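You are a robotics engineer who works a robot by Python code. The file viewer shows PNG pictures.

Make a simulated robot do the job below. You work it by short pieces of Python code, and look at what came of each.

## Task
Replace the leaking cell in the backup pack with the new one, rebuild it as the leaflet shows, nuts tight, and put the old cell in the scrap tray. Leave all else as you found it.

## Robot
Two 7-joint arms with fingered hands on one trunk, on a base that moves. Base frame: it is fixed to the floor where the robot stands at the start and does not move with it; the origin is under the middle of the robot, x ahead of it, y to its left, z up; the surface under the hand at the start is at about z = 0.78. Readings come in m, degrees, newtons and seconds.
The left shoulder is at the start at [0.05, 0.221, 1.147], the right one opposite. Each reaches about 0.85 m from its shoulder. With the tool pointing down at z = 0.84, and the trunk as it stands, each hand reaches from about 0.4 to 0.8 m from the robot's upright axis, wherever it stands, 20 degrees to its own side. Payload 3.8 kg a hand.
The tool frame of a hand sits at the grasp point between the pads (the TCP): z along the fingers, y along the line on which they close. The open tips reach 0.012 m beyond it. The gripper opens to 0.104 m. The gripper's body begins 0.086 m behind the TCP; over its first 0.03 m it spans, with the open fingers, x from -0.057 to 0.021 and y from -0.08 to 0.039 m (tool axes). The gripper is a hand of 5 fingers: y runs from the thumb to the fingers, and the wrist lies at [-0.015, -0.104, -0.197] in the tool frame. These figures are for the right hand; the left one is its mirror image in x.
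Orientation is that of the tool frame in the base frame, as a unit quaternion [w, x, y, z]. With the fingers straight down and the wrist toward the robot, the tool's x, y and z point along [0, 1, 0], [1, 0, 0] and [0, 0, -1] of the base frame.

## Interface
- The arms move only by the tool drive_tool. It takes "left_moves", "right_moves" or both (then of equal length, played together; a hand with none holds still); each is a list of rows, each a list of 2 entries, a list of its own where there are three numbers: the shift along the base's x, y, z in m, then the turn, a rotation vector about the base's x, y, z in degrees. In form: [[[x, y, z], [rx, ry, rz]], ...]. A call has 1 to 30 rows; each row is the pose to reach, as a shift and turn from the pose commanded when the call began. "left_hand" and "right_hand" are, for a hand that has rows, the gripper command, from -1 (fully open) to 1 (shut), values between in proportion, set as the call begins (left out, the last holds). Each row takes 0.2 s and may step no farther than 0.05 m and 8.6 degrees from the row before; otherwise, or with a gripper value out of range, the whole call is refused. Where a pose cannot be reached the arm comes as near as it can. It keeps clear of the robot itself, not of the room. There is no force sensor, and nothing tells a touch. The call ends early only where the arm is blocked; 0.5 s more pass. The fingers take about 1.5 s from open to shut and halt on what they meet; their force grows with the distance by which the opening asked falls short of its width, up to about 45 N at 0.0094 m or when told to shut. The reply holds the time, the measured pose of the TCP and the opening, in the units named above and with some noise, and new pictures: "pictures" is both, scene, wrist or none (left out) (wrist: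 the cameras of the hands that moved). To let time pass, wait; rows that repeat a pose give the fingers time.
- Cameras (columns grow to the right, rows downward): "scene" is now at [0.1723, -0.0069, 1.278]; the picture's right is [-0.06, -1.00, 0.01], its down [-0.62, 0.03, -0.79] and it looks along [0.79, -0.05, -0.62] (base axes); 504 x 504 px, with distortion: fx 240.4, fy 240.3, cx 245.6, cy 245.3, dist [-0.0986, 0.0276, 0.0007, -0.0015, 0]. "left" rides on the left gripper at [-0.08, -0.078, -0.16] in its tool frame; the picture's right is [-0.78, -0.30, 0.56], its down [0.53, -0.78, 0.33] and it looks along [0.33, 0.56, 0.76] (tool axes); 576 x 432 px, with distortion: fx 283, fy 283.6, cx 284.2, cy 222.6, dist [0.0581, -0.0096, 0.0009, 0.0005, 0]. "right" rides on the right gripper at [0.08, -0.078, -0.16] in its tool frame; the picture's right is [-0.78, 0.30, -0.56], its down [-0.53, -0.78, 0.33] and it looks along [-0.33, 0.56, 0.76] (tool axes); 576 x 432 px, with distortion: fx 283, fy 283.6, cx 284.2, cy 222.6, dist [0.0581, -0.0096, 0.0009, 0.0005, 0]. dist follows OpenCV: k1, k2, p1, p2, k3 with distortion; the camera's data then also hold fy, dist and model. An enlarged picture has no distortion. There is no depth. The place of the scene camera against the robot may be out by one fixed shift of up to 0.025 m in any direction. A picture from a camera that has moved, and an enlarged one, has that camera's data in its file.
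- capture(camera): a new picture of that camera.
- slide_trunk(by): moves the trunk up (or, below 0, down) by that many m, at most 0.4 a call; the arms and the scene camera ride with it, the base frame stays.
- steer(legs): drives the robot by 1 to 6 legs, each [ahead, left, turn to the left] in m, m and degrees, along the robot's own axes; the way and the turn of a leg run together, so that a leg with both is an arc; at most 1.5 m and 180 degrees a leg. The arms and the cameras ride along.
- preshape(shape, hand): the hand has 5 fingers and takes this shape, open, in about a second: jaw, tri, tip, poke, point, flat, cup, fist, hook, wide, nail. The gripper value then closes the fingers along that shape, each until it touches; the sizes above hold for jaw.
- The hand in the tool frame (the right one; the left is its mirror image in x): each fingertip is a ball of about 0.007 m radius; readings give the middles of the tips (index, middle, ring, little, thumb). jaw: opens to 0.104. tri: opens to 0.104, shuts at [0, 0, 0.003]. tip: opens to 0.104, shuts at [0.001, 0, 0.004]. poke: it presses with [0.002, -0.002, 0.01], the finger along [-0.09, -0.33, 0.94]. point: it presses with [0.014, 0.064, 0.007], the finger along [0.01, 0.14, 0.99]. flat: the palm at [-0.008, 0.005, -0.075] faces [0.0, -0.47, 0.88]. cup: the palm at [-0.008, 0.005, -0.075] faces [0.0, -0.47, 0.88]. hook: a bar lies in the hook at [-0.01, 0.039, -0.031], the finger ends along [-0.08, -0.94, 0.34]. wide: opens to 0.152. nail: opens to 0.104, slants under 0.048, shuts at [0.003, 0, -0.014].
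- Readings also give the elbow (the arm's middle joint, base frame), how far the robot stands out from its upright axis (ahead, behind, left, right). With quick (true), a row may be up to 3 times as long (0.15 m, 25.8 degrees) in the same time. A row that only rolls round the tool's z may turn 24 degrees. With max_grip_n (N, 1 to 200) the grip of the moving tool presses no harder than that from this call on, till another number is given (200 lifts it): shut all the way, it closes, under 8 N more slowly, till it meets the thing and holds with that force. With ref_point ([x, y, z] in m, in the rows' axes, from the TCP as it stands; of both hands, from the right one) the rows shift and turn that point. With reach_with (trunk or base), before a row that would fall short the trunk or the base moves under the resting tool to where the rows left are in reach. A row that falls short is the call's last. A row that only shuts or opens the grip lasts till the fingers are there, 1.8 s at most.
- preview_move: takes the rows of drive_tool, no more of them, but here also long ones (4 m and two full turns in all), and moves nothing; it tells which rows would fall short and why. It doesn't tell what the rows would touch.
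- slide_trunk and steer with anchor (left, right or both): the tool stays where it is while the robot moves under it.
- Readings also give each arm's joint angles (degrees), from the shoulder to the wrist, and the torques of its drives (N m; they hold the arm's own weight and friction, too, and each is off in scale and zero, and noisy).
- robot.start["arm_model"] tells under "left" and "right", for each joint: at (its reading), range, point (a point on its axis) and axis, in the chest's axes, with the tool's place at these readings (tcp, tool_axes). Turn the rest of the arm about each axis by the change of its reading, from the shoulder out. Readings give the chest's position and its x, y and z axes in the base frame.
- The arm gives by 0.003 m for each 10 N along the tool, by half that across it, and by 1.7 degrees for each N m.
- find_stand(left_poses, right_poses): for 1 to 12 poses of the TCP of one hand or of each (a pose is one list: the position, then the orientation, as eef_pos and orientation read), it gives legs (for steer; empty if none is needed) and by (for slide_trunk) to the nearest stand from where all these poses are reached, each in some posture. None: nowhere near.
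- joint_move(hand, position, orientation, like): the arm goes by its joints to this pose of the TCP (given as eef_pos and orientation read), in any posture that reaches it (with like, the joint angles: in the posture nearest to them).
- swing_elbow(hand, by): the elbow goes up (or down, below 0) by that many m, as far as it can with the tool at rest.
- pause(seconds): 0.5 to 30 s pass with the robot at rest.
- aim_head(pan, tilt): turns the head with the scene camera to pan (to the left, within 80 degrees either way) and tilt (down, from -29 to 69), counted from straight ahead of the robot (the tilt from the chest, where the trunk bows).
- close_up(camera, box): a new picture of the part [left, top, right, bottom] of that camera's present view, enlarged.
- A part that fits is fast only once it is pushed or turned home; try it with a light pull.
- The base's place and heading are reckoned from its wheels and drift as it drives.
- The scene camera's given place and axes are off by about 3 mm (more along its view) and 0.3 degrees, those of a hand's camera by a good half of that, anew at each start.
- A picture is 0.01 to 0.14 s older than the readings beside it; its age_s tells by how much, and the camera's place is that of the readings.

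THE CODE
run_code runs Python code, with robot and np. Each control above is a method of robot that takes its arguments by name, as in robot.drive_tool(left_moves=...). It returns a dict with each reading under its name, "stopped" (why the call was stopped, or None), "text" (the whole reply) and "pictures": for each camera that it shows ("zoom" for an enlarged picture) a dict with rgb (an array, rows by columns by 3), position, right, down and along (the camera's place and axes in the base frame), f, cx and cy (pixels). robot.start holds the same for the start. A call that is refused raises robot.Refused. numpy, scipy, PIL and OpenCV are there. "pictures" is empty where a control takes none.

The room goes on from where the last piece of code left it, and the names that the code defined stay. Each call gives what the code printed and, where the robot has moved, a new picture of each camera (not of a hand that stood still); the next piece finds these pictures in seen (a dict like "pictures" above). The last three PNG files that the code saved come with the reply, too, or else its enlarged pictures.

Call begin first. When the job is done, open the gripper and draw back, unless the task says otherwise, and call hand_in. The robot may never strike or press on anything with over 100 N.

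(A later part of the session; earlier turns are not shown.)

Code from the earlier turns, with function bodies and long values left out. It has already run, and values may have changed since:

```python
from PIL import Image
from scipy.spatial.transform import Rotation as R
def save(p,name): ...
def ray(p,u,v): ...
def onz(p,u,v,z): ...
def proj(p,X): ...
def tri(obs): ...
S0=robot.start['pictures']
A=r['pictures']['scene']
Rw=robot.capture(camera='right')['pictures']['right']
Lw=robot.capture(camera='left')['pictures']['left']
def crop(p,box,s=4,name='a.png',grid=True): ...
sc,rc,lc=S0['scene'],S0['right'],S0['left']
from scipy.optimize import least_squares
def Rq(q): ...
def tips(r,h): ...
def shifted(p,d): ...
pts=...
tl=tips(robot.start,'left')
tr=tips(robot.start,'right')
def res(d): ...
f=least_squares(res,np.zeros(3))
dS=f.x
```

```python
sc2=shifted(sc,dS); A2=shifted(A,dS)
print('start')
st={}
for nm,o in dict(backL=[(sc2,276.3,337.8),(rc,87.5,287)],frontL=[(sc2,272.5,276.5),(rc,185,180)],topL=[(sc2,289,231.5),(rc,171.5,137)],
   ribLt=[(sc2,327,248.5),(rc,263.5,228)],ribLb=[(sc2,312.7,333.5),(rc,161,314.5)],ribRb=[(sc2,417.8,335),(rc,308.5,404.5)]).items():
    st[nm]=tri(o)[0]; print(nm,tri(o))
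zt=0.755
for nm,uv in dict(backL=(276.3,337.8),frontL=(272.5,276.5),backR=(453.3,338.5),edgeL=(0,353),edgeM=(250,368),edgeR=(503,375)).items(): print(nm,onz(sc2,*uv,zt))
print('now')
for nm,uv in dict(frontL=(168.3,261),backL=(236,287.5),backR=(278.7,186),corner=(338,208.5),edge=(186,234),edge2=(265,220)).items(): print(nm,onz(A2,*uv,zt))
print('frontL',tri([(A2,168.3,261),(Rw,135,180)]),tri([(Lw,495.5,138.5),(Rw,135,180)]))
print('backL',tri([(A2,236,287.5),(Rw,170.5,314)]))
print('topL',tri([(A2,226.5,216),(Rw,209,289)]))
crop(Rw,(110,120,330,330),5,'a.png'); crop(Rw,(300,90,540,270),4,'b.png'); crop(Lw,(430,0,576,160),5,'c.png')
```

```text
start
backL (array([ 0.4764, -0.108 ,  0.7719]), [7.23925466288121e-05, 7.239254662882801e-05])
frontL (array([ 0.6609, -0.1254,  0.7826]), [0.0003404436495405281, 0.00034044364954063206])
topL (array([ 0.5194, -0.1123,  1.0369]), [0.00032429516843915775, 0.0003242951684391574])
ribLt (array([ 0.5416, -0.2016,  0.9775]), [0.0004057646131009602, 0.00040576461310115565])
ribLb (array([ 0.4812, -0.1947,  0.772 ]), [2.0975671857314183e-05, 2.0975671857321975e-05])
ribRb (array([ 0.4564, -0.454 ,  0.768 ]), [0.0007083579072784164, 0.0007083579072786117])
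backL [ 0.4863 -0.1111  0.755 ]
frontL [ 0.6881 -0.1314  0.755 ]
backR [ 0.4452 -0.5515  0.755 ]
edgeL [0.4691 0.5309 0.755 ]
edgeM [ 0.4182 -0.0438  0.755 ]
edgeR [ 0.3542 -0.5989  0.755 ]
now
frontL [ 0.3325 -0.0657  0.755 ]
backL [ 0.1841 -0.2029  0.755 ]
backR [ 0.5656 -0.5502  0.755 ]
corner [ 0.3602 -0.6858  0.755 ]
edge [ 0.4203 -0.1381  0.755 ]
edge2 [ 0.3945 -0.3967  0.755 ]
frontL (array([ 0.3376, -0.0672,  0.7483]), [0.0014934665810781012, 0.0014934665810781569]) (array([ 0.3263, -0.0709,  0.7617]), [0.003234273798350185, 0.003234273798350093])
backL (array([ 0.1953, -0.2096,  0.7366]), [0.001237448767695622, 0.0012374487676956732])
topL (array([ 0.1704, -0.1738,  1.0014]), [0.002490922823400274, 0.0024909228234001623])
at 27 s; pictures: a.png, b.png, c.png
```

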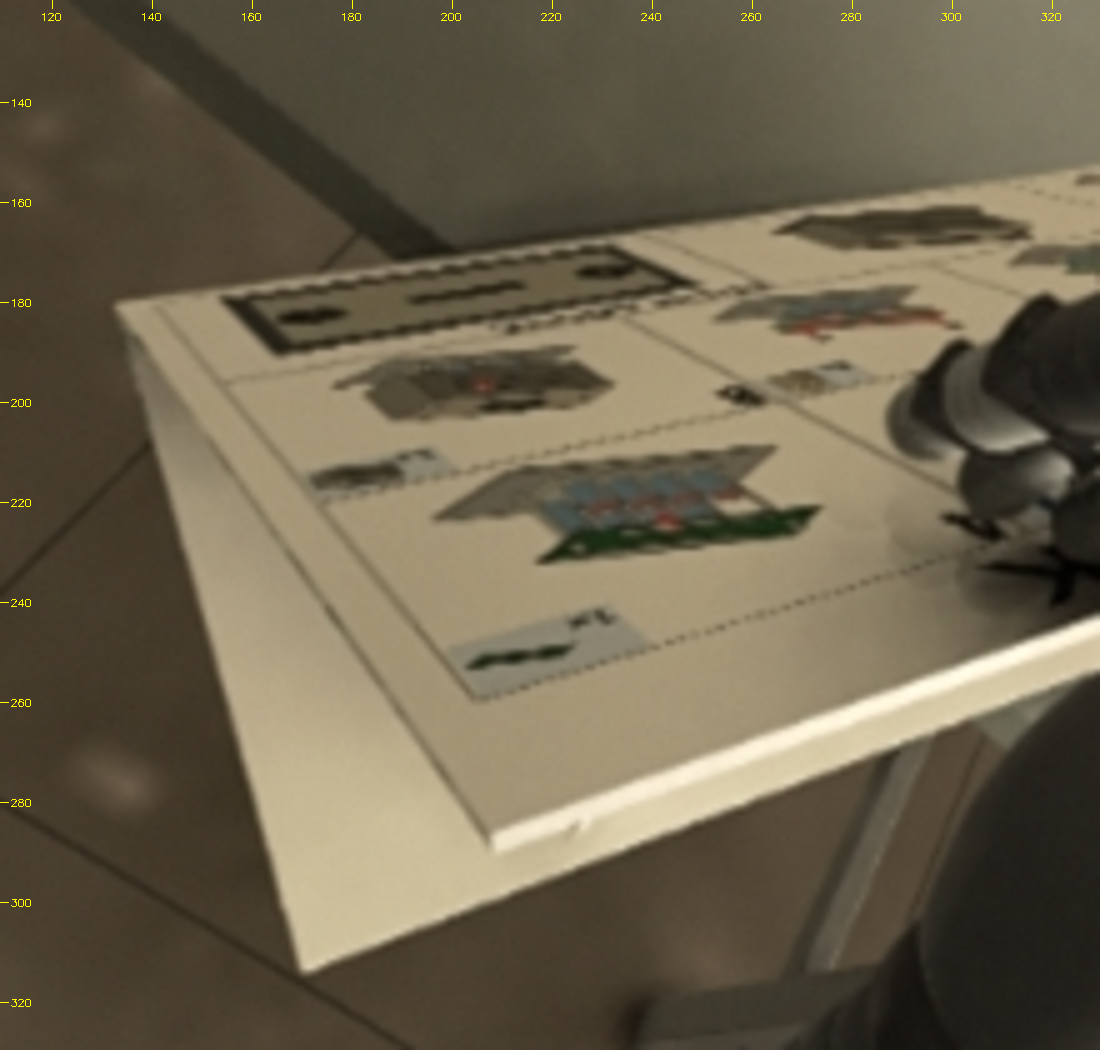

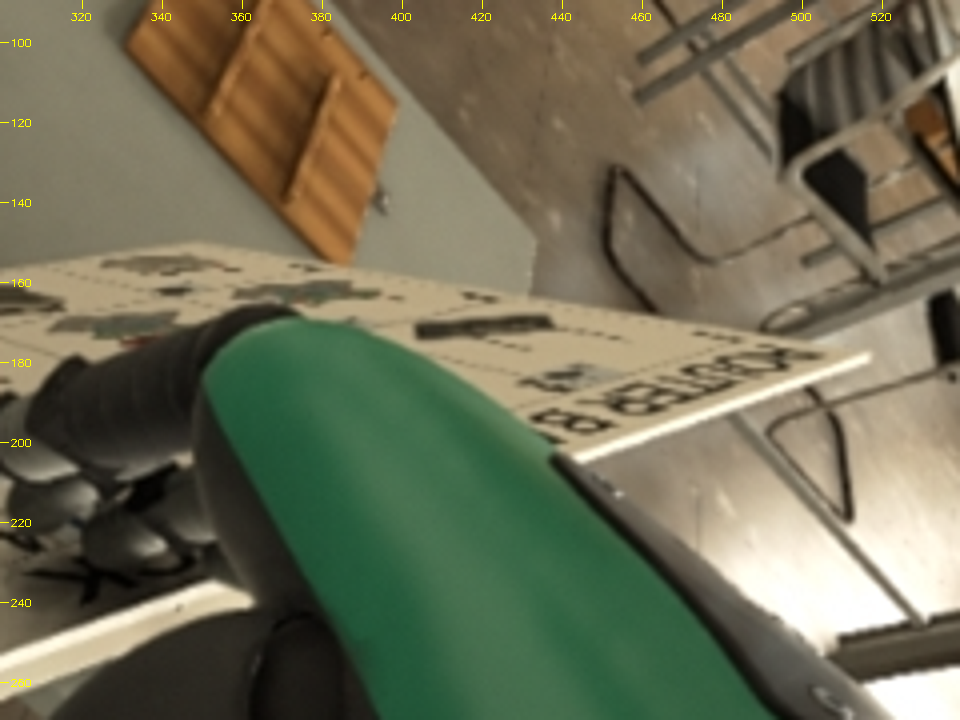

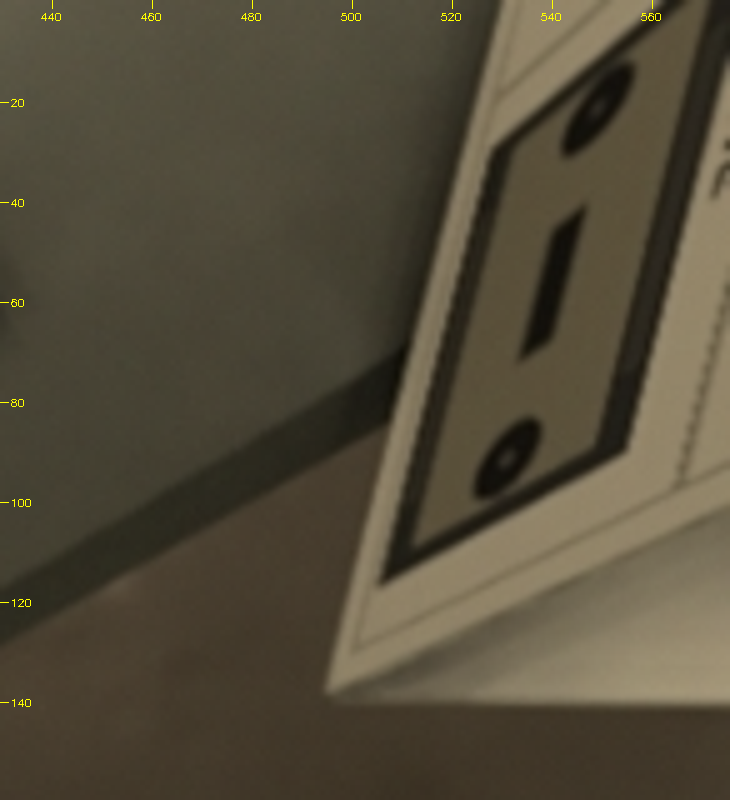

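```python
rows=[[[0.003*(i+1),0,-0.0005*(i+1)],[0,0,0]] for i in range(6)]
r=robot.drive_tool(right_moves=rows,pictures='both')
print(r['right_eef_pos'],r['right_width'],r['stopped'],r['right_joint torques'])
Rw2=r['pictures']['right'];A3=shifted(r['pictures']['scene'],dS)
crop(A3,(150,130,350,300),5,'a.png');crop(Rw2,(110,120,330,330),5,'b.png')
```

```text
[0.2127, -0.2118, 1.0103] 0.1018 None [13.97, 3.88, 8.95, 0.59, -0.87, -0.31, -0.05]
at 28 s; pictures: scene, right, a.png, b.png
```

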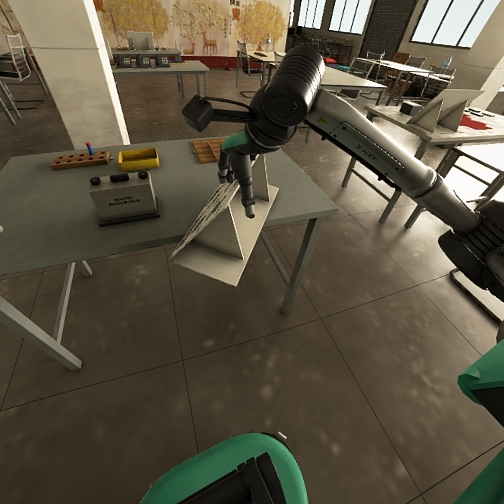

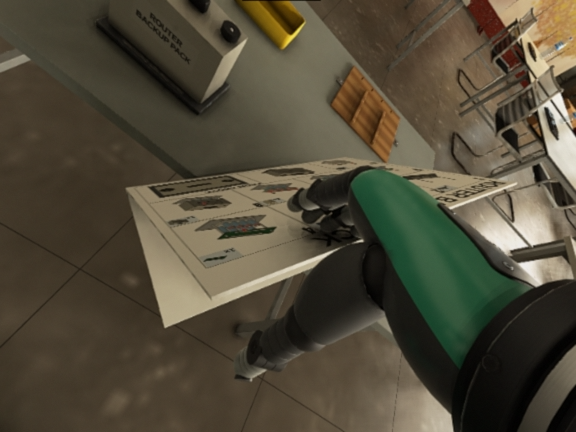

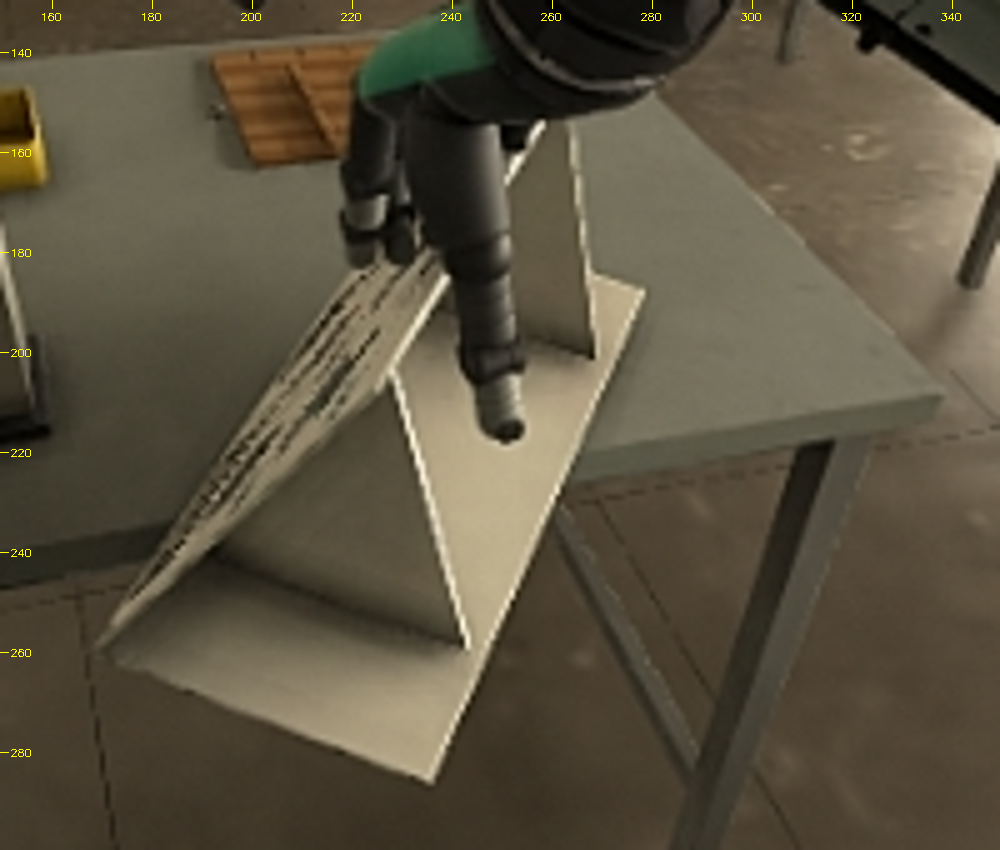

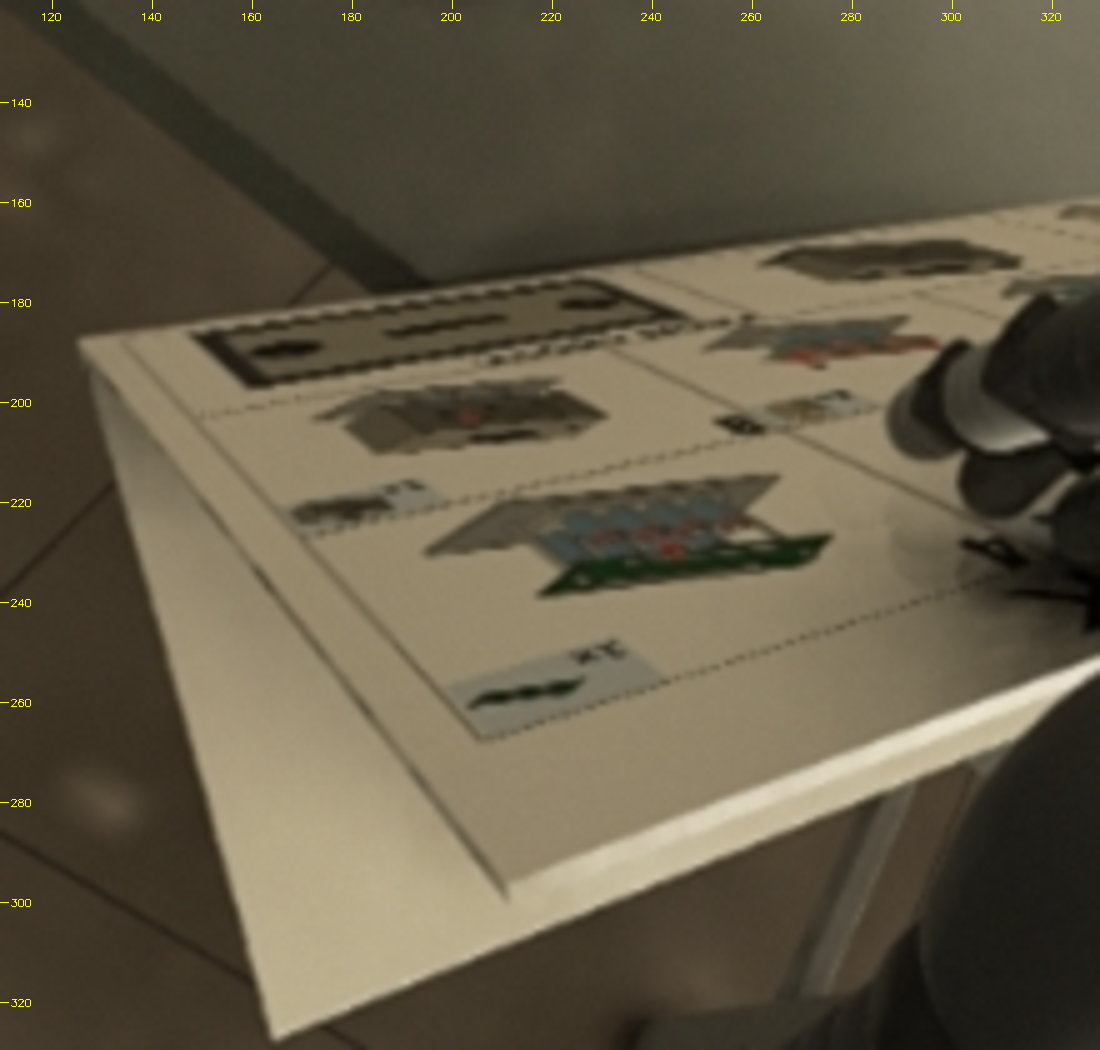

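```python
outs=[]
for k in range(3):
    rows=[[[0.002*(i+1),0,0],[0,0,0]] for i in range(6)]
    r=robot.drive_tool(right_moves=rows,pictures='both')
    print(r['right_eef_pos'],r['right_width'],r['stopped'],r['right_joint torques'],r['right_fingertips'])
    Rw2=r['pictures']['right'];A3=shifted(r['pictures']['scene'],dS)
    outs.append(A3['rgb'][130:300,150:300])
Image.fromarray(np.hstack(outs)).resize((1350,510),Image.BICUBIC).save('c.png')
crop(A3,(150,130,350,300),5,'a.png');crop(Rw2,(90,140,330,370),4,'b.png')
```

```text
[0.2244, -0.2118, 1.0096] 0.1018 None [13.5, 3.72, 8.82, 0.69, -0.9, -0.21, -0.03] [[0.0058, 0.0589, 0.0026], [-0.0106, 0.0586, 0.004], [-0.0272, 0.0582, 0.0012], [-0.0438, 0.0572, -0.0192], [0.0003, -0.0587, 0.0017]]
[0.2375, -0.2126, 1.0096] 0.1018 None [13.66, 3.79, 8.67, 0.55, -0.82, -0.35, -0.08] [[0.0058, 0.0589, 0.0026], [-0.0106, 0.0586, 0.004], [-0.0268, 0.0604, 0.0005], [-0.0438, 0.0572, -0.0192], [0.0003, -0.0587, 0.0017]]
[0.2493, -0.2119, 1.011] 0.1018 None [14.7, 3.05, 8.92, 0.94, -0.76, -0.27, -0.04] [[0.0058, 0.0589, 0.0026], [-0.0106, 0.0586, 0.004], [-0.0268, 0.0604, 0.0005], [-0.0438, 0.0572, -0.0192], [0.0003, -0.0587, 0.0017]]
at 33 s; pictures: scene, right, c.png, a.png, b.png
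```

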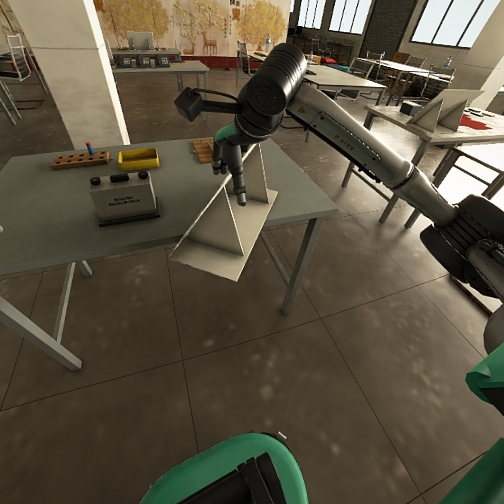

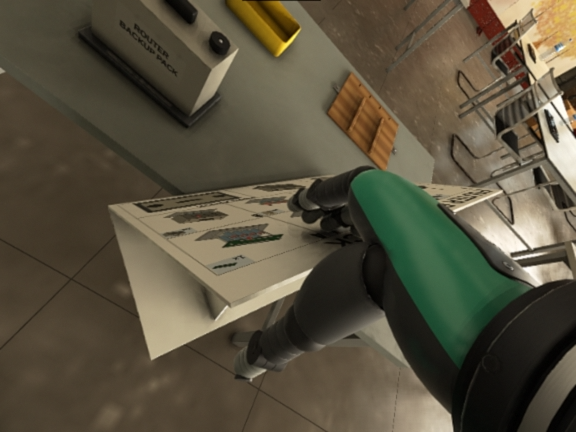

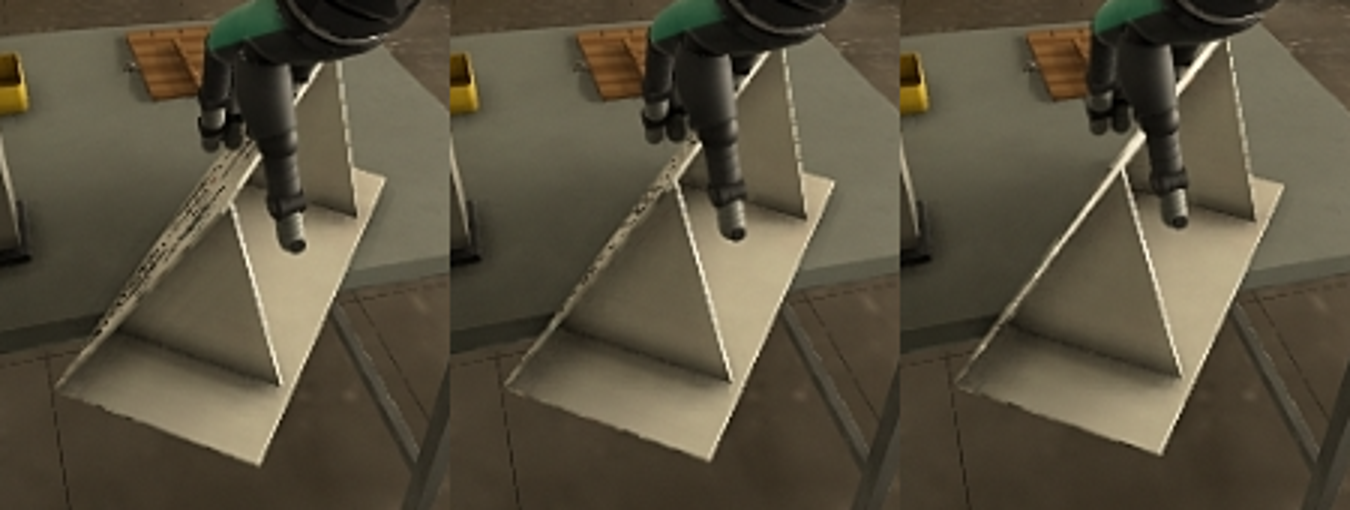

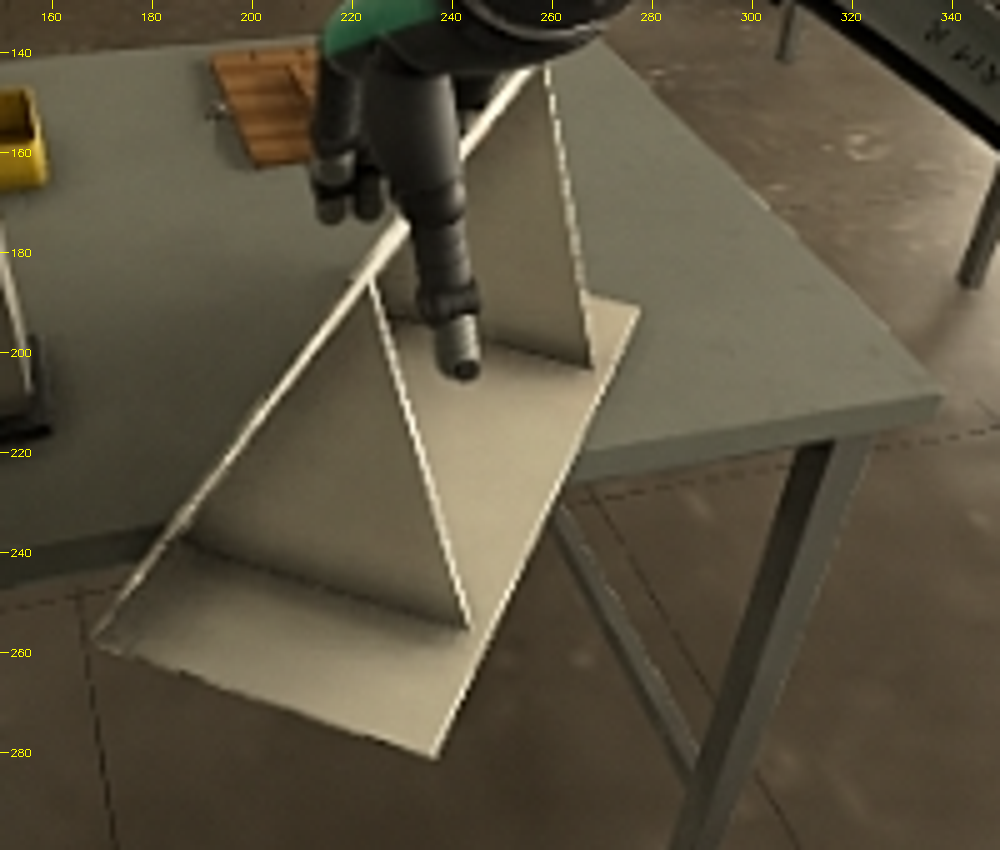

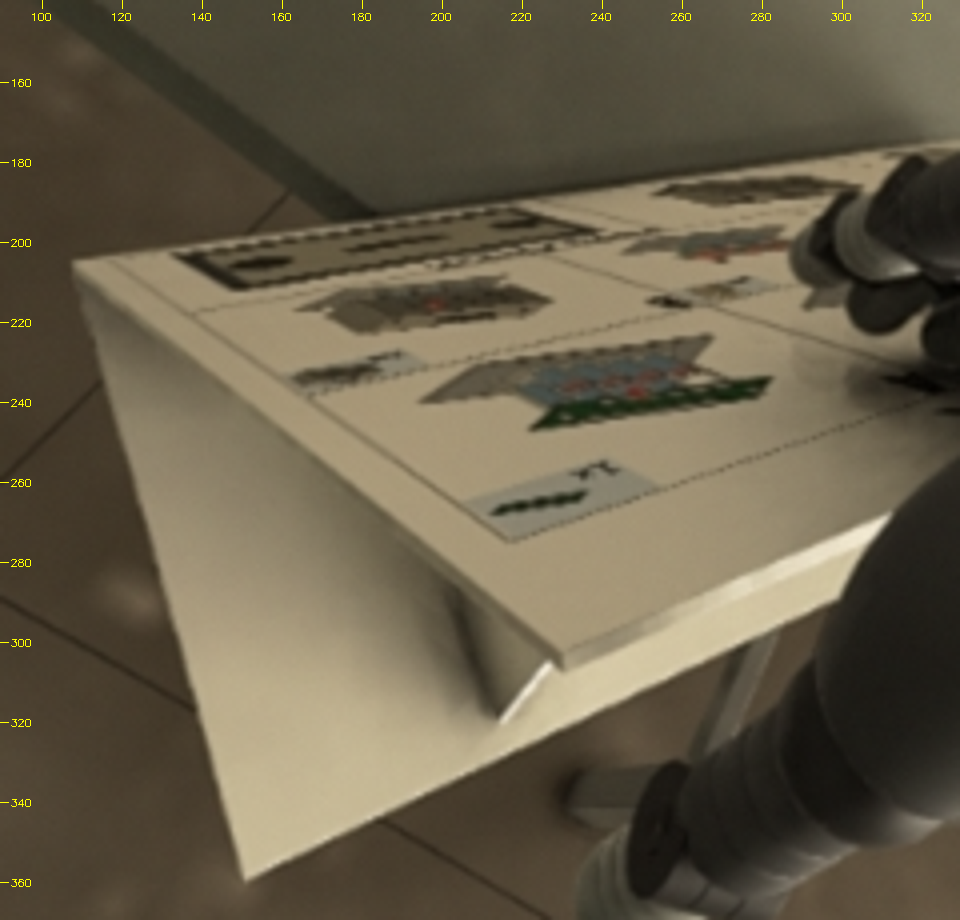

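```python
print('frontL',tri([(A3,167.6,257),(Rw2,107.5,204.7)]))
print('backL',tri([(A3,236.8,281.5),(Rw2,151,360)]))
print('ribLb',tri([(A3,243.3,255.3),(Rw2,214.8,320.3)]))
for nm,uv in dict(frontL=(167.6,257),backL=(236.8,281.5),backR=(277.8,191.3),corner=(338,208.5),edge=(186,234),edge2=(265,220)).items(): print(nm,onz(A3,*uv,0.775))
for nm,uv in dict(frontL=(107.5,204.7),backL=(151,360)).items(): print(nm,onz(Rw2,*uv,0.775))
for nm,uv in dict(topL=(230,302),topR=(503,189)).items(): print(nm,onz(Rw2,*uv,1.038))
print(tips(r,'right'))
rows=[[[0.002*(i+1),0,0],[0,0,0]] for i in range(3)]
r=robot.drive_tool(right_moves=rows,pictures='both')
Rw3=r['pictures']['right'];A4=shifted(r['pictures']['scene'],dS)
crop(A4,(150,130,350,300),5,'a.png');crop(Rw3,(300,130,540,290),4,'b.png')
print(np.abs(A4['rgb'][230:300,150:300].astype(int)-A3['rgb'][230:300,150:300]).max())
```

```text
frontL (array([ 0.3249, -0.0674,  0.7784]), [0.0011856355393877755, 0.0011856355393877606])
backL (array([ 0.1901, -0.2087,  0.7706]), [0.0015683353471824053, 0.0015683353471823852])
ribLb (array([ 0.2569, -0.2564,  0.7799]), [0.002001353758741911, 0.002001353758741892])
frontL [ 0.3288 -0.0664  0.775 ]
backL [ 0.1873 -0.2057  0.775 ]
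backR [ 0.5066 -0.508   0.775 ]
corner [ 0.3408 -0.6607  0.775 ]
edge [ 0.3986 -0.1347  0.775 ]
edge2 [ 0.3737 -0.3831  0.775 ]
frontL [ 0.3257 -0.068   0.775 ]
backL [ 0.1896 -0.2094  0.775 ]
topL [ 0.2107 -0.1778  1.038 ]
topR [ 0.5475 -0.4996  1.038 ]
[[ 0.3082 -0.2059  1.0085]
 [ 0.3079 -0.2223  1.0071]
 [ 0.3098 -0.2385  1.0106]
 [ 0.3066 -0.2555  1.0303]
 [ 0.1906 -0.2118  1.0092]]
101
at 34 s; pictures: scene, right, a.png, b.png
```

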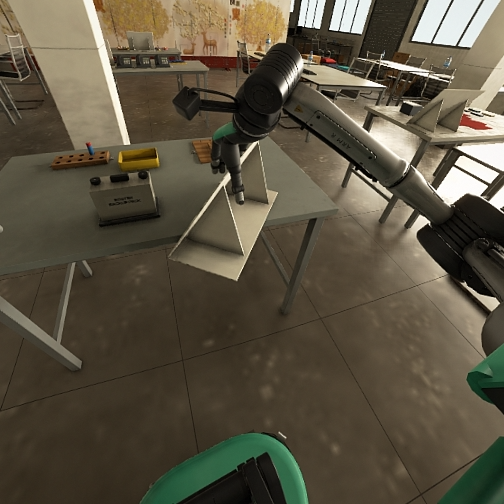

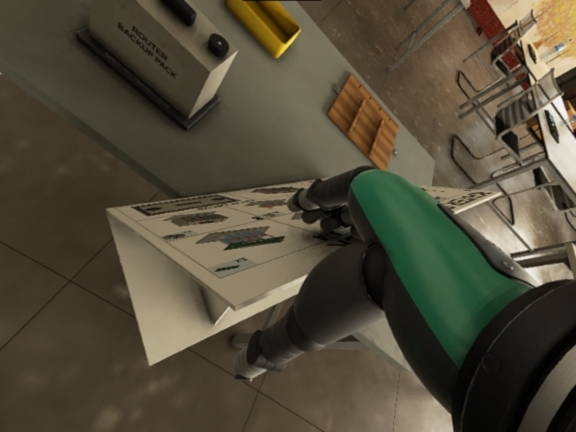

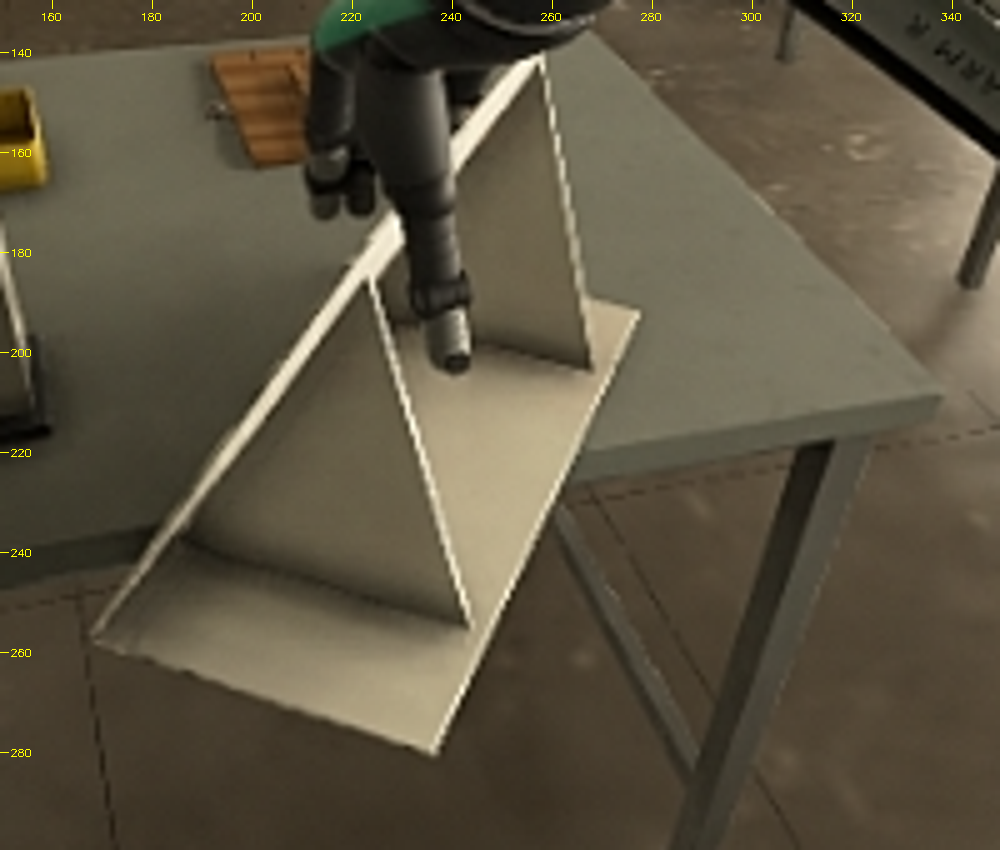

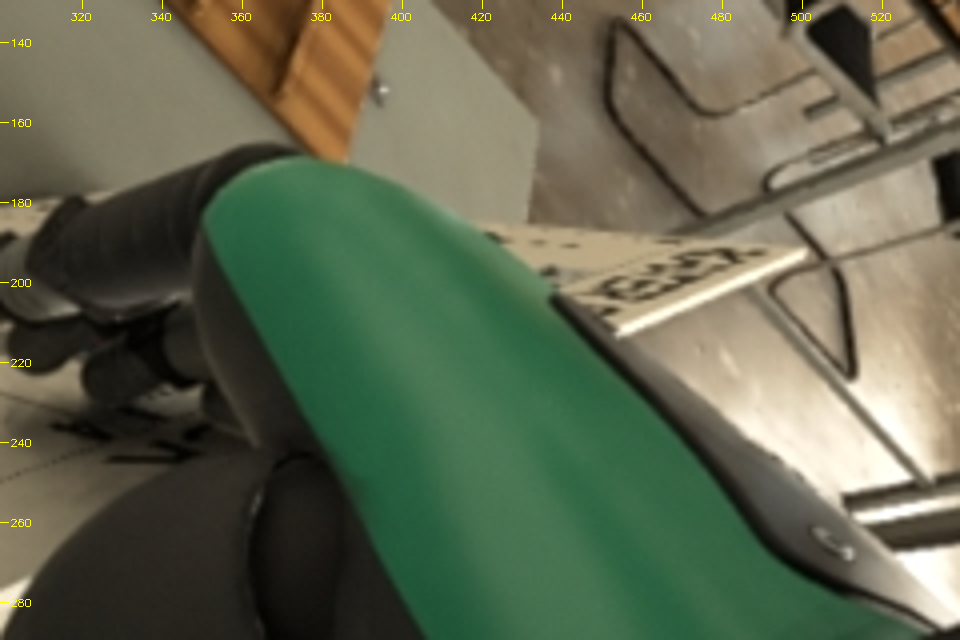

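```python
last={'r':r}
cmd={}
def pose(r,h): return np.array(r[h+'_eef_pos']),Rq(r[h+'_orientation'])
def sync(h=None,r=None):
    r=r or last['r']
    for k in ([h] if h else ['left','right']): cmd[k]=pose(r,k)
sync()
def quat(Rm):
    q=Rm.as_quat(); return [float(q[3]),float(q[0]),float(q[1]),float(q[2])]
def mkrows(h,wps,step=0.03,astep=7.0):
    p0,R0=cmd[h]; rows=[]; pp,Rp=p0,R0
    for p,Rm in wps:
        p=np.array(p,float) if p is not None else pp; Rm=Rm if Rm is not None else Rp
        dr=(Rm*Rp.inv()).as_rotvec()
        n=int(max(1,np.ceil(np.linalg.norm(p-pp)/step-1e-6),np.ceil(np.degrees(np.linalg.norm(dr))/astep-1e-6)))
        for i in range(1,n+1):
            rows.append((pp+(p-pp)*i/n,R.from_rotvec(dr*i/n)*Rp))
        pp,Rp=p,Rm
    return rows
def rel(h,rows):
    p0,R0=cmd[h]
    return [[[float(x) for x in p-p0],[float(x) for x in np.degrees((Rm*R0.inv()).as_rotvec())]] for p,Rm in rows]
def path(h,wps,step=0.03,astep=7.0,grip=None,pictures='none',hold=0,verbose=True,**kw):
    rows=mkrows(h,wps,step,astep); rows+= [rows[-1]]*hold
    while rows:
        ch,rows=rows[:30],rows[30:]
        a={h+'_moves':rel(h,ch),'pictures':pictures if not rows else 'none'}
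        if grip is not None: a[h+'_hand']=float(grip)
        r=robot.drive_tool(**a,**kw); last['r']=r
        cmd[h]=ch[-1]
        p,Rm=pose(r,h); e=p-cmd[h][0]; ea=np.degrees((Rm*cmd[h][1].inv()).as_rotvec())
        if r['stopped']:
            print('STOPPED',r['stopped'],'err',e,ea); sync(h); return r
    if verbose: print(h,'at',p,'err mm',np.round(e*1000,1),'deg',np.round(ea,1),'w',r[h+'_width'])
    return r
def go(h,p=None,Rm=None,**kw): return path(h,[(p,Rm)],**kw)
def by(h,d,**kw): return go(h,cmd[h][0]+np.array(d),None,**kw)
def prev(h,wps,step=0.05,astep=8.5):
    p0,R0=cmd[h]; rows=[]; pp,Rp=p0,R0
    rows=mkrows(h,wps,step,astep)
    if len(rows)>30: rows=[rows[int(i)] for i in np.linspace(0,len(rows)-1,30)]
    o=robot.preview_move(**{h+'_moves':rel(h,rows)}); return o['text']
def Rtool(yaw,pitch=0,roll=0):
    # yaw: heading of tool y (thumb->fingers); pitch>0: fingers lean ahead
    R0=R.from_matrix(np.array([[0,1,0],[1,0,0],[0,0,-1.]]).T)
    return R.from_euler('z',yaw,degrees=True)*R.from_euler('x',roll,degrees=True)*R.from_euler('y',-pitch,degrees=True)*R0
Rg=Rtool(46.5,29.7); print(Rg.as_matrix().T)
d=Rg.apply([0,0,1]); topM=np.array([0.376,-0.325,1.038])
r=by('right',[0,0,0.08],step=0.015)
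print(prev('right',[(topM-0.05*d,Rg),(topM+0.035*d,Rg),(topM+0.035*d+[0.06,0,0.04],Rtool(-5.3,29.7)),(np.array([0.499,-0.335,1.038])+0.035*Rtool(-5.3,29.7).apply([0,0,1]),None)]))
```

```text
[[-0.7254  0.6884  0.    ]
 [ 0.5979  0.6301  0.4955]
 [ 0.3411  0.3594 -0.8686]]
right at [ 0.2549 -0.2106  1.0913] err mm [-0.6 -0.3  1.8] deg [0. 0. 0.] w 0.1018
right hand would fall short: row 4, 5, 6, 7, 8, 9, 10, 11, 12, 13 (row 4: joint 7 at its end (1 is at the shoulder); short by 0.015 m and 5.0 degrees; another posture of the arm reaches the last pose; with reach_with the robot looks for a place from which the rows are in reach)
right fingertips at the last pose, as now bent (base frame): [[0.569, -0.336, 1.035], [0.568, -0.353, 1.034], [0.565, -0.369, 1.038], [0.551, -0.383, 1.052], [0.466, -0.333, 0.978]]
at 36 s; pictures: scene, right
```

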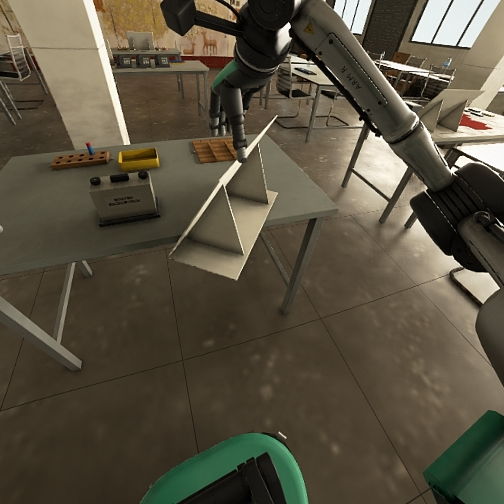

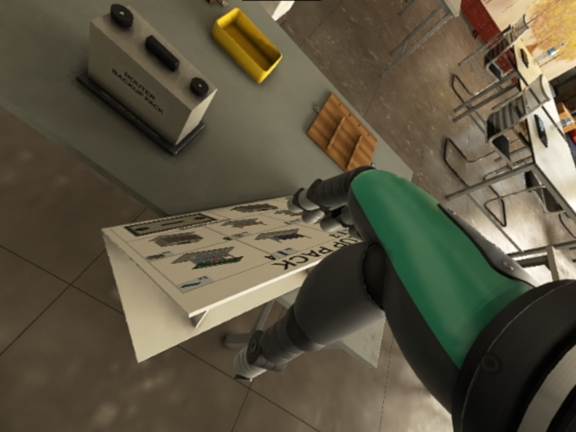

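```python
AM=robot.start['arm_model']
def fk_chest(h,q,pts=False):
    m=AM[h]; T=np.eye(4); P=[]
    for i in range(7):
        a=np.array(m['axis'][i]); a=a/np.linalg.norm(a); c=np.array(m['point'][i])
        P.append(T[:3,:3]@c+T[:3,3])
        th=np.radians(q[i]-m['at'][i]); K=np.array([[0,-a[2],a[1]],[a[2],0,-a[0]],[-a[1],a[0],0]])
        Rm=np.eye(3)+np.sin(th)*K+(1-np.cos(th))*K@K
        Ti=np.eye(4);Ti[:3,:3]=Rm;Ti[:3,3]=c-Rm@c; T=T@Ti
    p=T[:3,:3]@np.array(m['tcp'])+T[:3,3]; Ro=T[:3,:3]@np.array(m['tool_axes']).T
    return (p,Ro,np.array(P)) if pts else (p,Ro)
def chest(r=None):
    r=r or last['r']; return np.array(r['chest position']),np.array(r['chest axes']).T
def fk(h,q,ch=None):
    c,C=ch or chest(); p,Ro,P=fk_chest(h,q,True); return c+C@p,C@Ro,c+P@C.T
def ik(h,p,Rm,q0,ch=None,w=0.0005):
    ch=ch or chest(); rg=np.array(AM[h]['range']); q0=np.clip(q0,rg[:,0]+1,rg[:,1]-1); M=Rm.as_matrix()
    mid=rg.mean(1); half=(rg[:,1]-rg[:,0])/2
    def f(q):
        pp,Ro,_=fk(h,q,ch)
        return np.r_[(pp-p)*10,R.from_matrix(Ro@M.T).as_rotvec()*2,w*20*((q-mid)/half)**3]
    s=least_squares(f,q0,bounds=(rg[:,0],rg[:,1]),x_scale=50,max_nfev=80)
    pp,Ro,P=fk(h,s.x,ch)
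    return s.x,np.linalg.norm(pp-p),np.degrees(np.linalg.norm(R.from_matrix(Ro@M.T).as_rotvec())),P
print(r['right_joint angles'],fk('right',r['right_joint angles'])[0],r['right_eef_pos'],r['chest position'],r['trunk travel left (down, up)'])
Rf=Rtool(-5.3,29.7); topF=np.array([0.499,-0.335,1.038]); df=Rf.apply([0,0,1])
for q0 in ([60,50,-30,100,50,-80,40],[60,50,-30,100,-50,-80,-40],[60,50,-30,100,-120,80,-130],[60,50,-30,100,120,80,130]):
    q=np.array(q0,float)
    for p_,R_ in [(topM-0.05*d,Rg),(topM+0.035*d,Rg),(topF+0.035*df,Rf)]:
        q,e,ea,P=ik('right',p_,R_,q); print(np.round(q),round(e,4),round(ea,1),P[3])
    print()
```

```text
[80.1, 47.4, -43.2, 106.0, -122.6, 99.1, -139.0] [ 0.2547 -0.2109  1.0907] [0.2549, -0.2106, 1.0913] [-0.2865, -0.0003, 1.1515] [-0.225, 0.231]
[ 68.  48. -21.  64.  98. -72. -49.] 0.0 0.0 [-0.0555 -0.4301  1.0687]
[ 63.  39. -17.  59.  92. -68. -55.] 0.0 0.0 [-0.0413 -0.3993  1.0351]
[ 74.  28. -35.  51.  29. -40.  16.] 0.0 0.0 [ 0.0052 -0.3444  1.059 ]

[ 68.  48. -21.  64.  98. -72. -49.] 0.0 0.0 [-0.0555 -0.4301  1.0687]
[ 63.  39. -17.  59.  92. -68. -55.] 0.0 0.0 [-0.0413 -0.3993  1.0351]
[ 74.  28. -35.  51.  29. -40.  16.] 0.0 0.0 [ 0.0052 -0.3444  1.059 ]

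[ 149.   67. -147.  100.  -91.    7. -172.] 0.0327 25.5 [-0.146  -0.4842  1.2294]
[ 123.   48. -143.   59. -162.  -45.  -93.] 0.0 0.0 [-0.0466 -0.4251  1.214 ]
[ 102.   38. -103.   51. -124.   24. -132.] 0.0 0.0 [ 0.0021 -0.3768  1.1572]

[125.   2. 124.  64. 114.  91.  74.] 0.0 0.0 [ 0.0198 -0.2538  1.2649]
[115.  -0. 125.  59. 122.  86.  71.] 0.0 0.0 [ 0.0374 -0.2433  1.2168]
[109. -12. 119.  51. 129.  28. 107.] 0.0 0.0 [ 0.0413 -0.1827  1.1882]
at 36 s; pictures: none, as the robot has not moved
```

```python
print(prev('right',[(np.array([0.2,-0.3,1.24]),Rtool(0,25))]))
r=path('right',[(cmd['right'][0]+[0,0,0.04],None),(np.array([0.2,-0.3,1.24]),Rtool(0,25))])
q1=np.array(r['right_joint angles']); print(q1, r['chest position'])
pT=np.array([0.25,-0.35,1.24]);RT=Rtool(20,35)
q2,e,ea,P=ik('right',pT,RT,np.array([68,48,-21,64,98,-72,-49.])); print(q2,e,ea)
for t in np.linspace(0,1,9):
    p_,Ro,P=fk('right',q1+(q2-q1)*t); print(p_,P[5],p_+Ro@[0.08,-0.078,-0.16])
```

```text
every row is in reach
right fingertips at the last pose, as now bent (base frame): [[0.254, -0.295, 1.263], [0.255, -0.312, 1.262], [0.254, -0.328, 1.266], [0.243, -0.343, 1.281], [0.147, -0.301, 1.215]]
right at [ 0.1982 -0.301   1.2435] err mm [-1.8 -1.   3.5] deg [ 0.  -0.3  0. ] w 0.1018
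[  82.3   70.2  -27.4  119.6 -114.1   87.6 -143.1] [-0.2873, 0.0007, 1.1527]
[ 62.8371  78.0808 -16.1718 104.5926  89.5444 -57.7295   2.9444] 8.786191726999348e-07 0.0001904480361826371
[ 0.1988 -0.2999  1.2421] [ 0.0202 -0.3148  1.3758] [ 0.0599 -0.2198  1.3534]
[ 0.1751 -0.196   1.2685] [ 0.0286 -0.3292  1.3725] [ 0.0455 -0.232   1.4099]
[ 0.1333 -0.1431  1.3496] [ 0.0364 -0.3437  1.3688] [ 0.0558 -0.2873  1.4557]
[ 0.1155 -0.1652  1.4512] [ 0.0435 -0.3584  1.3647] [ 0.0942 -0.3591  1.4572]
[ 0.1442 -0.2467  1.5189] [ 0.0499 -0.3732  1.3604] [ 0.1381 -0.4068  1.4074]
[ 0.2071 -0.3411  1.5136] [ 0.0556 -0.388   1.3558] [ 0.1575 -0.4075  1.3369]
[ 0.2671 -0.3992  1.437 ] [ 0.0606 -0.4027  1.3511] [ 0.1413 -0.3731  1.2901]
[ 0.287  -0.3978  1.3287] [ 0.0649 -0.4175  1.3464] [ 0.1053 -0.3376  1.2906]
[ 0.25 -0.35  1.24] [ 0.0684 -0.4321  1.3416] [ 0.0764 -0.3281  1.3263]
at 38 s; pictures: scene, right
```

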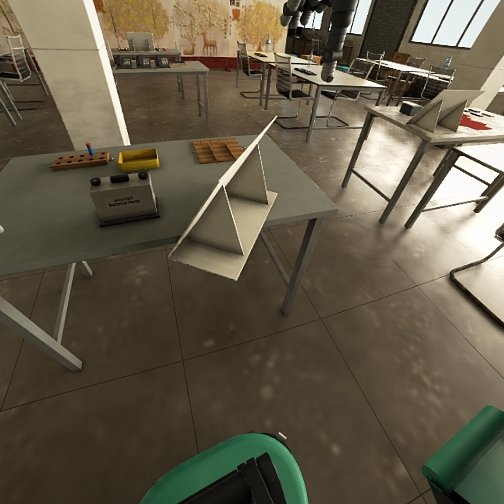

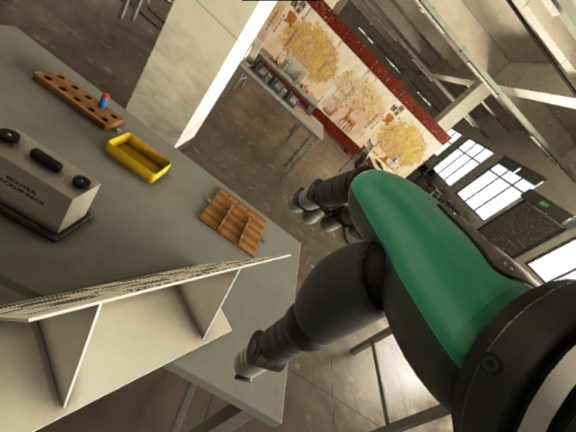

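```python
Rw4=seen['right']; A5=shifted(seen['scene'],dS)
def jmove(h,p,Rm,like):
    r=robot.joint_move(hand=h,position=[float(x) for x in p],orientation=quat(Rm),like=[float(x) for x in like]); last['r']=r
    cmd[h]=(np.array(p,float),Rm)
    pp,Rr=pose(r,h); print(h,'jm',pp,np.round(np.degrees((Rr*Rm.inv()).as_rotvec()),1),r[h+'_joint angles'],r['stopped'])
    if r['stopped']: sync(h)
    return r
print('topR',tri([(A5,277.3,115.7),(Rw4,290.5,254.5)]))
r=jmove('right',pT,RT,q2)
print(prev('right',[(topM-0.06*d,Rg),(topM+0.035*d,Rg),(topM+0.035*d+[0.06,0,0.04],Rf),(topF+0.035*df,None)]))
crop(A5,(150,100,350,300),5,'a.png')
```

```text
topR (array([ 0.5303, -0.4745,  1.0401]), [0.0015293494626059184, 0.001529349462606004])
right jm [ 0.2505 -0.3501  1.2388] [-0.  -0.1  0.1] [23.2, 114.0, 1.5, 104.8, 128.7, -28.5, -11.8] None
right hand would fall short: row 6, 7, 12, 13, 14, 15 (row 6: joint 1, 5 at its end (1 is at the shoulder); short by 0.037 m and 0.0 degrees; another posture of the arm reaches the last pose; with reach_with the robot looks for a place from which the rows are in reach)
right fingertips at the last pose, as now bent (base frame): [[0.569, -0.335, 1.034], [0.568, -0.352, 1.033], [0.566, -0.368, 1.037], [0.551, -0.382, 1.05], [0.466, -0.332, 0.977]]
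at 43 s; pictures: scene, right, a.png
```

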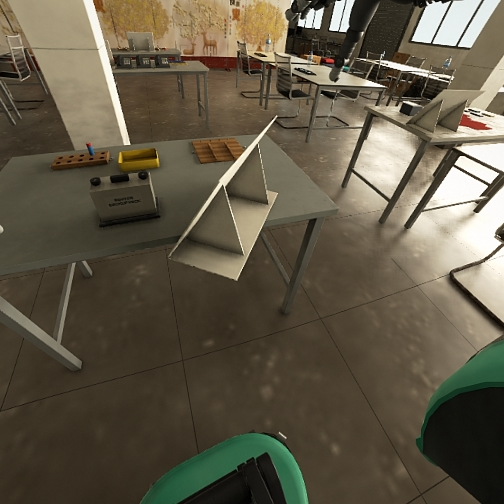

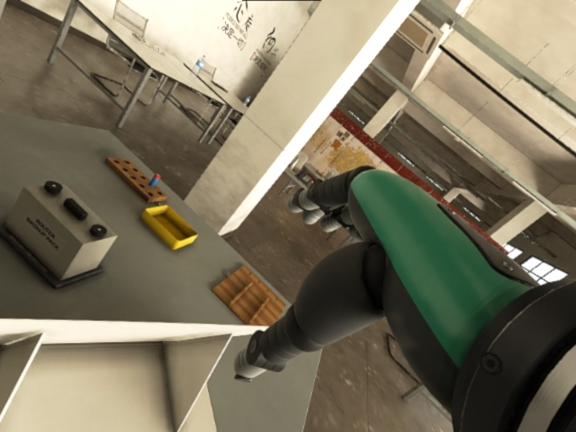

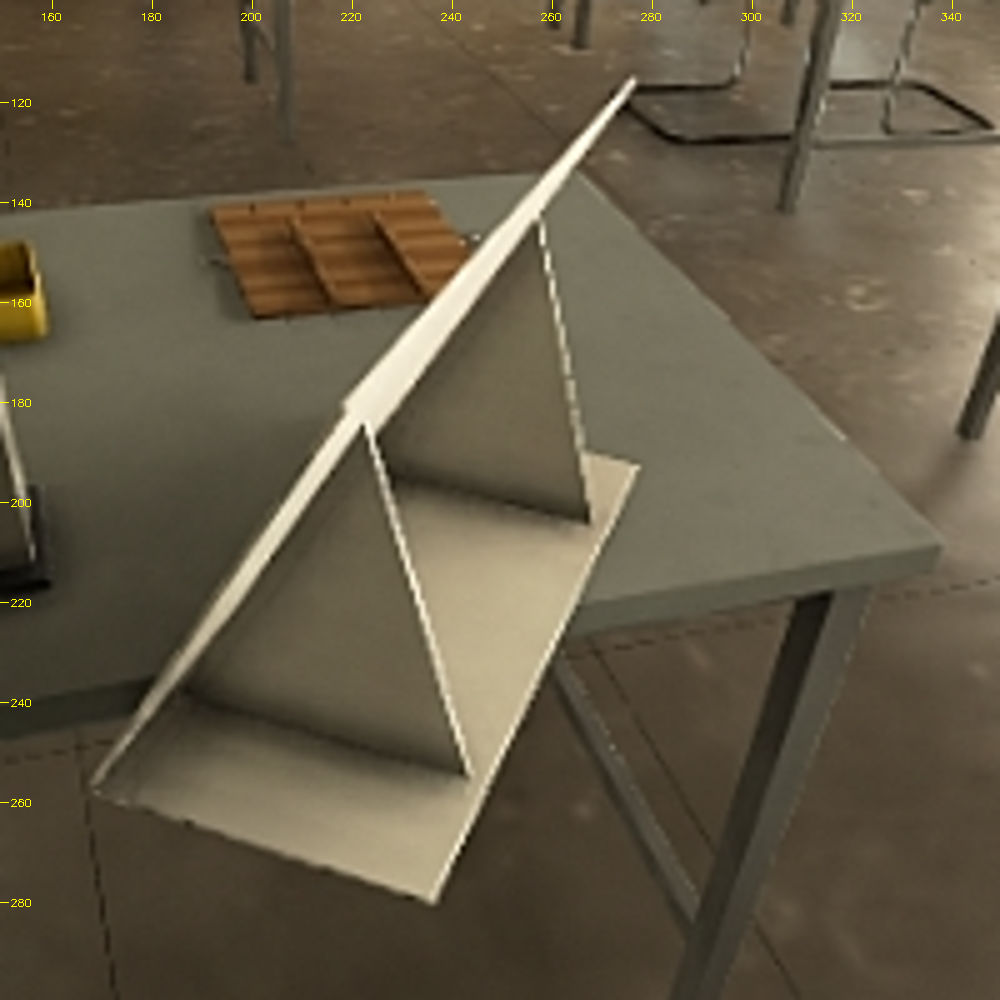

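```python
print(r['right_elbow'],fk('right',q2)[2][3])
r=robot.swing_elbow(hand='right',by=-0.15); last['r']=r
print(r['right_elbow'],r['right_joint angles'],r['right_eef_pos'],r['stopped'])
print(prev('right',[(topM-0.06*d,Rg),(topM+0.035*d,Rg),(topM+0.035*d+[0.06,0,0.04],Rf),(topF+0.035*df,None)]))
```

```text
[-0.2483, -0.4866, 1.2708] [-0.1739 -0.5037  1.131 ]
[-0.2068, -0.5101, 1.1791] [-25.7, 94.6, 65.2, 104.5, 100.9, -46.6, 1.6] [0.2512, -0.3496, 1.2436] None
right hand would fall short: row 6, 12, 13, 14, 15 (row 6: joint 1, 5 at its end (1 is at the shoulder); short by 0.031 m and 0.0 degrees; another posture of the arm reaches the last pose; with reach_with the robot looks for a place from which the rows are in reach)
right fingertips at the last pose, as now bent (base frame): [[0.569, -0.335, 1.034], [0.568, -0.352, 1.033], [0.566, -0.368, 1.037], [0.551, -0.382, 1.05], [0.466, -0.332, 0.977]]
at 46 s; pictures: scene, right
```

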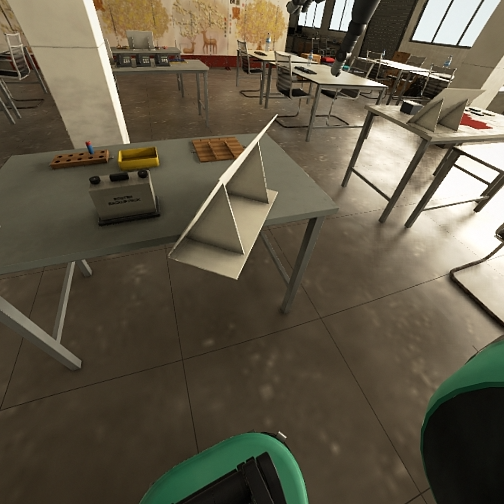

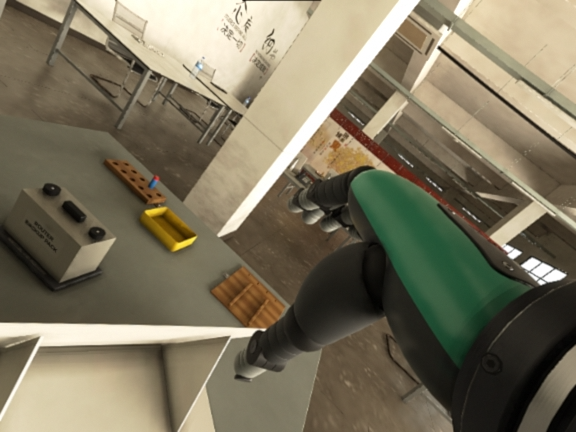

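```python
r=robot.slide_trunk(by=0.08); last['r']=r; sync(); print(r['chest position'],r['chest axes'],r['right_eef_pos'],r['left_eef_pos'],r['right_joint angles'])
pT=np.array([0.31,-0.37,1.18]);RT=Rtool(30,32)
q2,e,ea,P=ik('right',pT,RT,np.array([68,48,-21,64,98,-72,-49.])); print(q2,e,ea)
q=q2
for p_,R_ in [(topM-0.05*d,Rg),(topM+0.035*d,Rg),(topF+0.035*df,Rf)]:
    q,e,ea,P=ik('right',p_,R_,q); print(np.round(q),round(e,4),round(ea,1),P[3])
q1=np.array(r['right_joint angles'])
for t in np.linspace(0,1,5):
    p_,Ro,P=fk('right',q1+(q2-q1)*t); print(p_,P[5],p_+Ro@[0.08,-0.078,-0.16])
```

```text
[-0.3093, 0.0007, 1.2284] [[0.9978, 0.0026, -0.0658], [-0.0026, 1.0, 0.0002], [0.0658, 0.0, 0.9978]] [0.2508, -0.3502, 1.3175] [0.1719, 0.1626, 1.1095] [-6.3, 102.2, 33.6, 100.7, 109.7, -38.1, -2.5]
[ 47.3546  56.925   -9.7486  85.0832  89.0387 -60.2507 -27.5229] 1.7722619447132824e-07 0.0001522850090812399
[ 59.  41. -16.  55.  94. -71. -59.] 0.0 0.0 [-0.0672 -0.4046  1.1191]
[ 58.  31. -12.  44.  88. -68. -69.] 0.0 0.0 [-0.0452 -0.3644  1.1025]
[ 73.  22. -44.  29.  37. -24.  12.] 0.0 0.0 [-0.0004 -0.3092  1.1481]
[ 0.249  -0.3493  1.3167] [ 0.0678 -0.432   1.4184] [ 0.0754 -0.328   1.4033]
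[ 0.2422 -0.4316  1.2895] [ 0.0535 -0.5     1.3882] [ 0.0702 -0.3968  1.3749]
[ 0.2492 -0.4618  1.2434] [ 0.0626 -0.5329  1.344 ] [ 0.0788 -0.4294  1.3329]
[ 0.2749 -0.4383  1.2007] [ 0.0981 -0.526   1.3059] [ 0.1045 -0.4214  1.2943]
[ 0.31 -0.37  1.18] [ 0.1503 -0.4795  1.2918] [ 0.1393 -0.3762  1.2743]
at 47 s; pictures: scene, right, left
```

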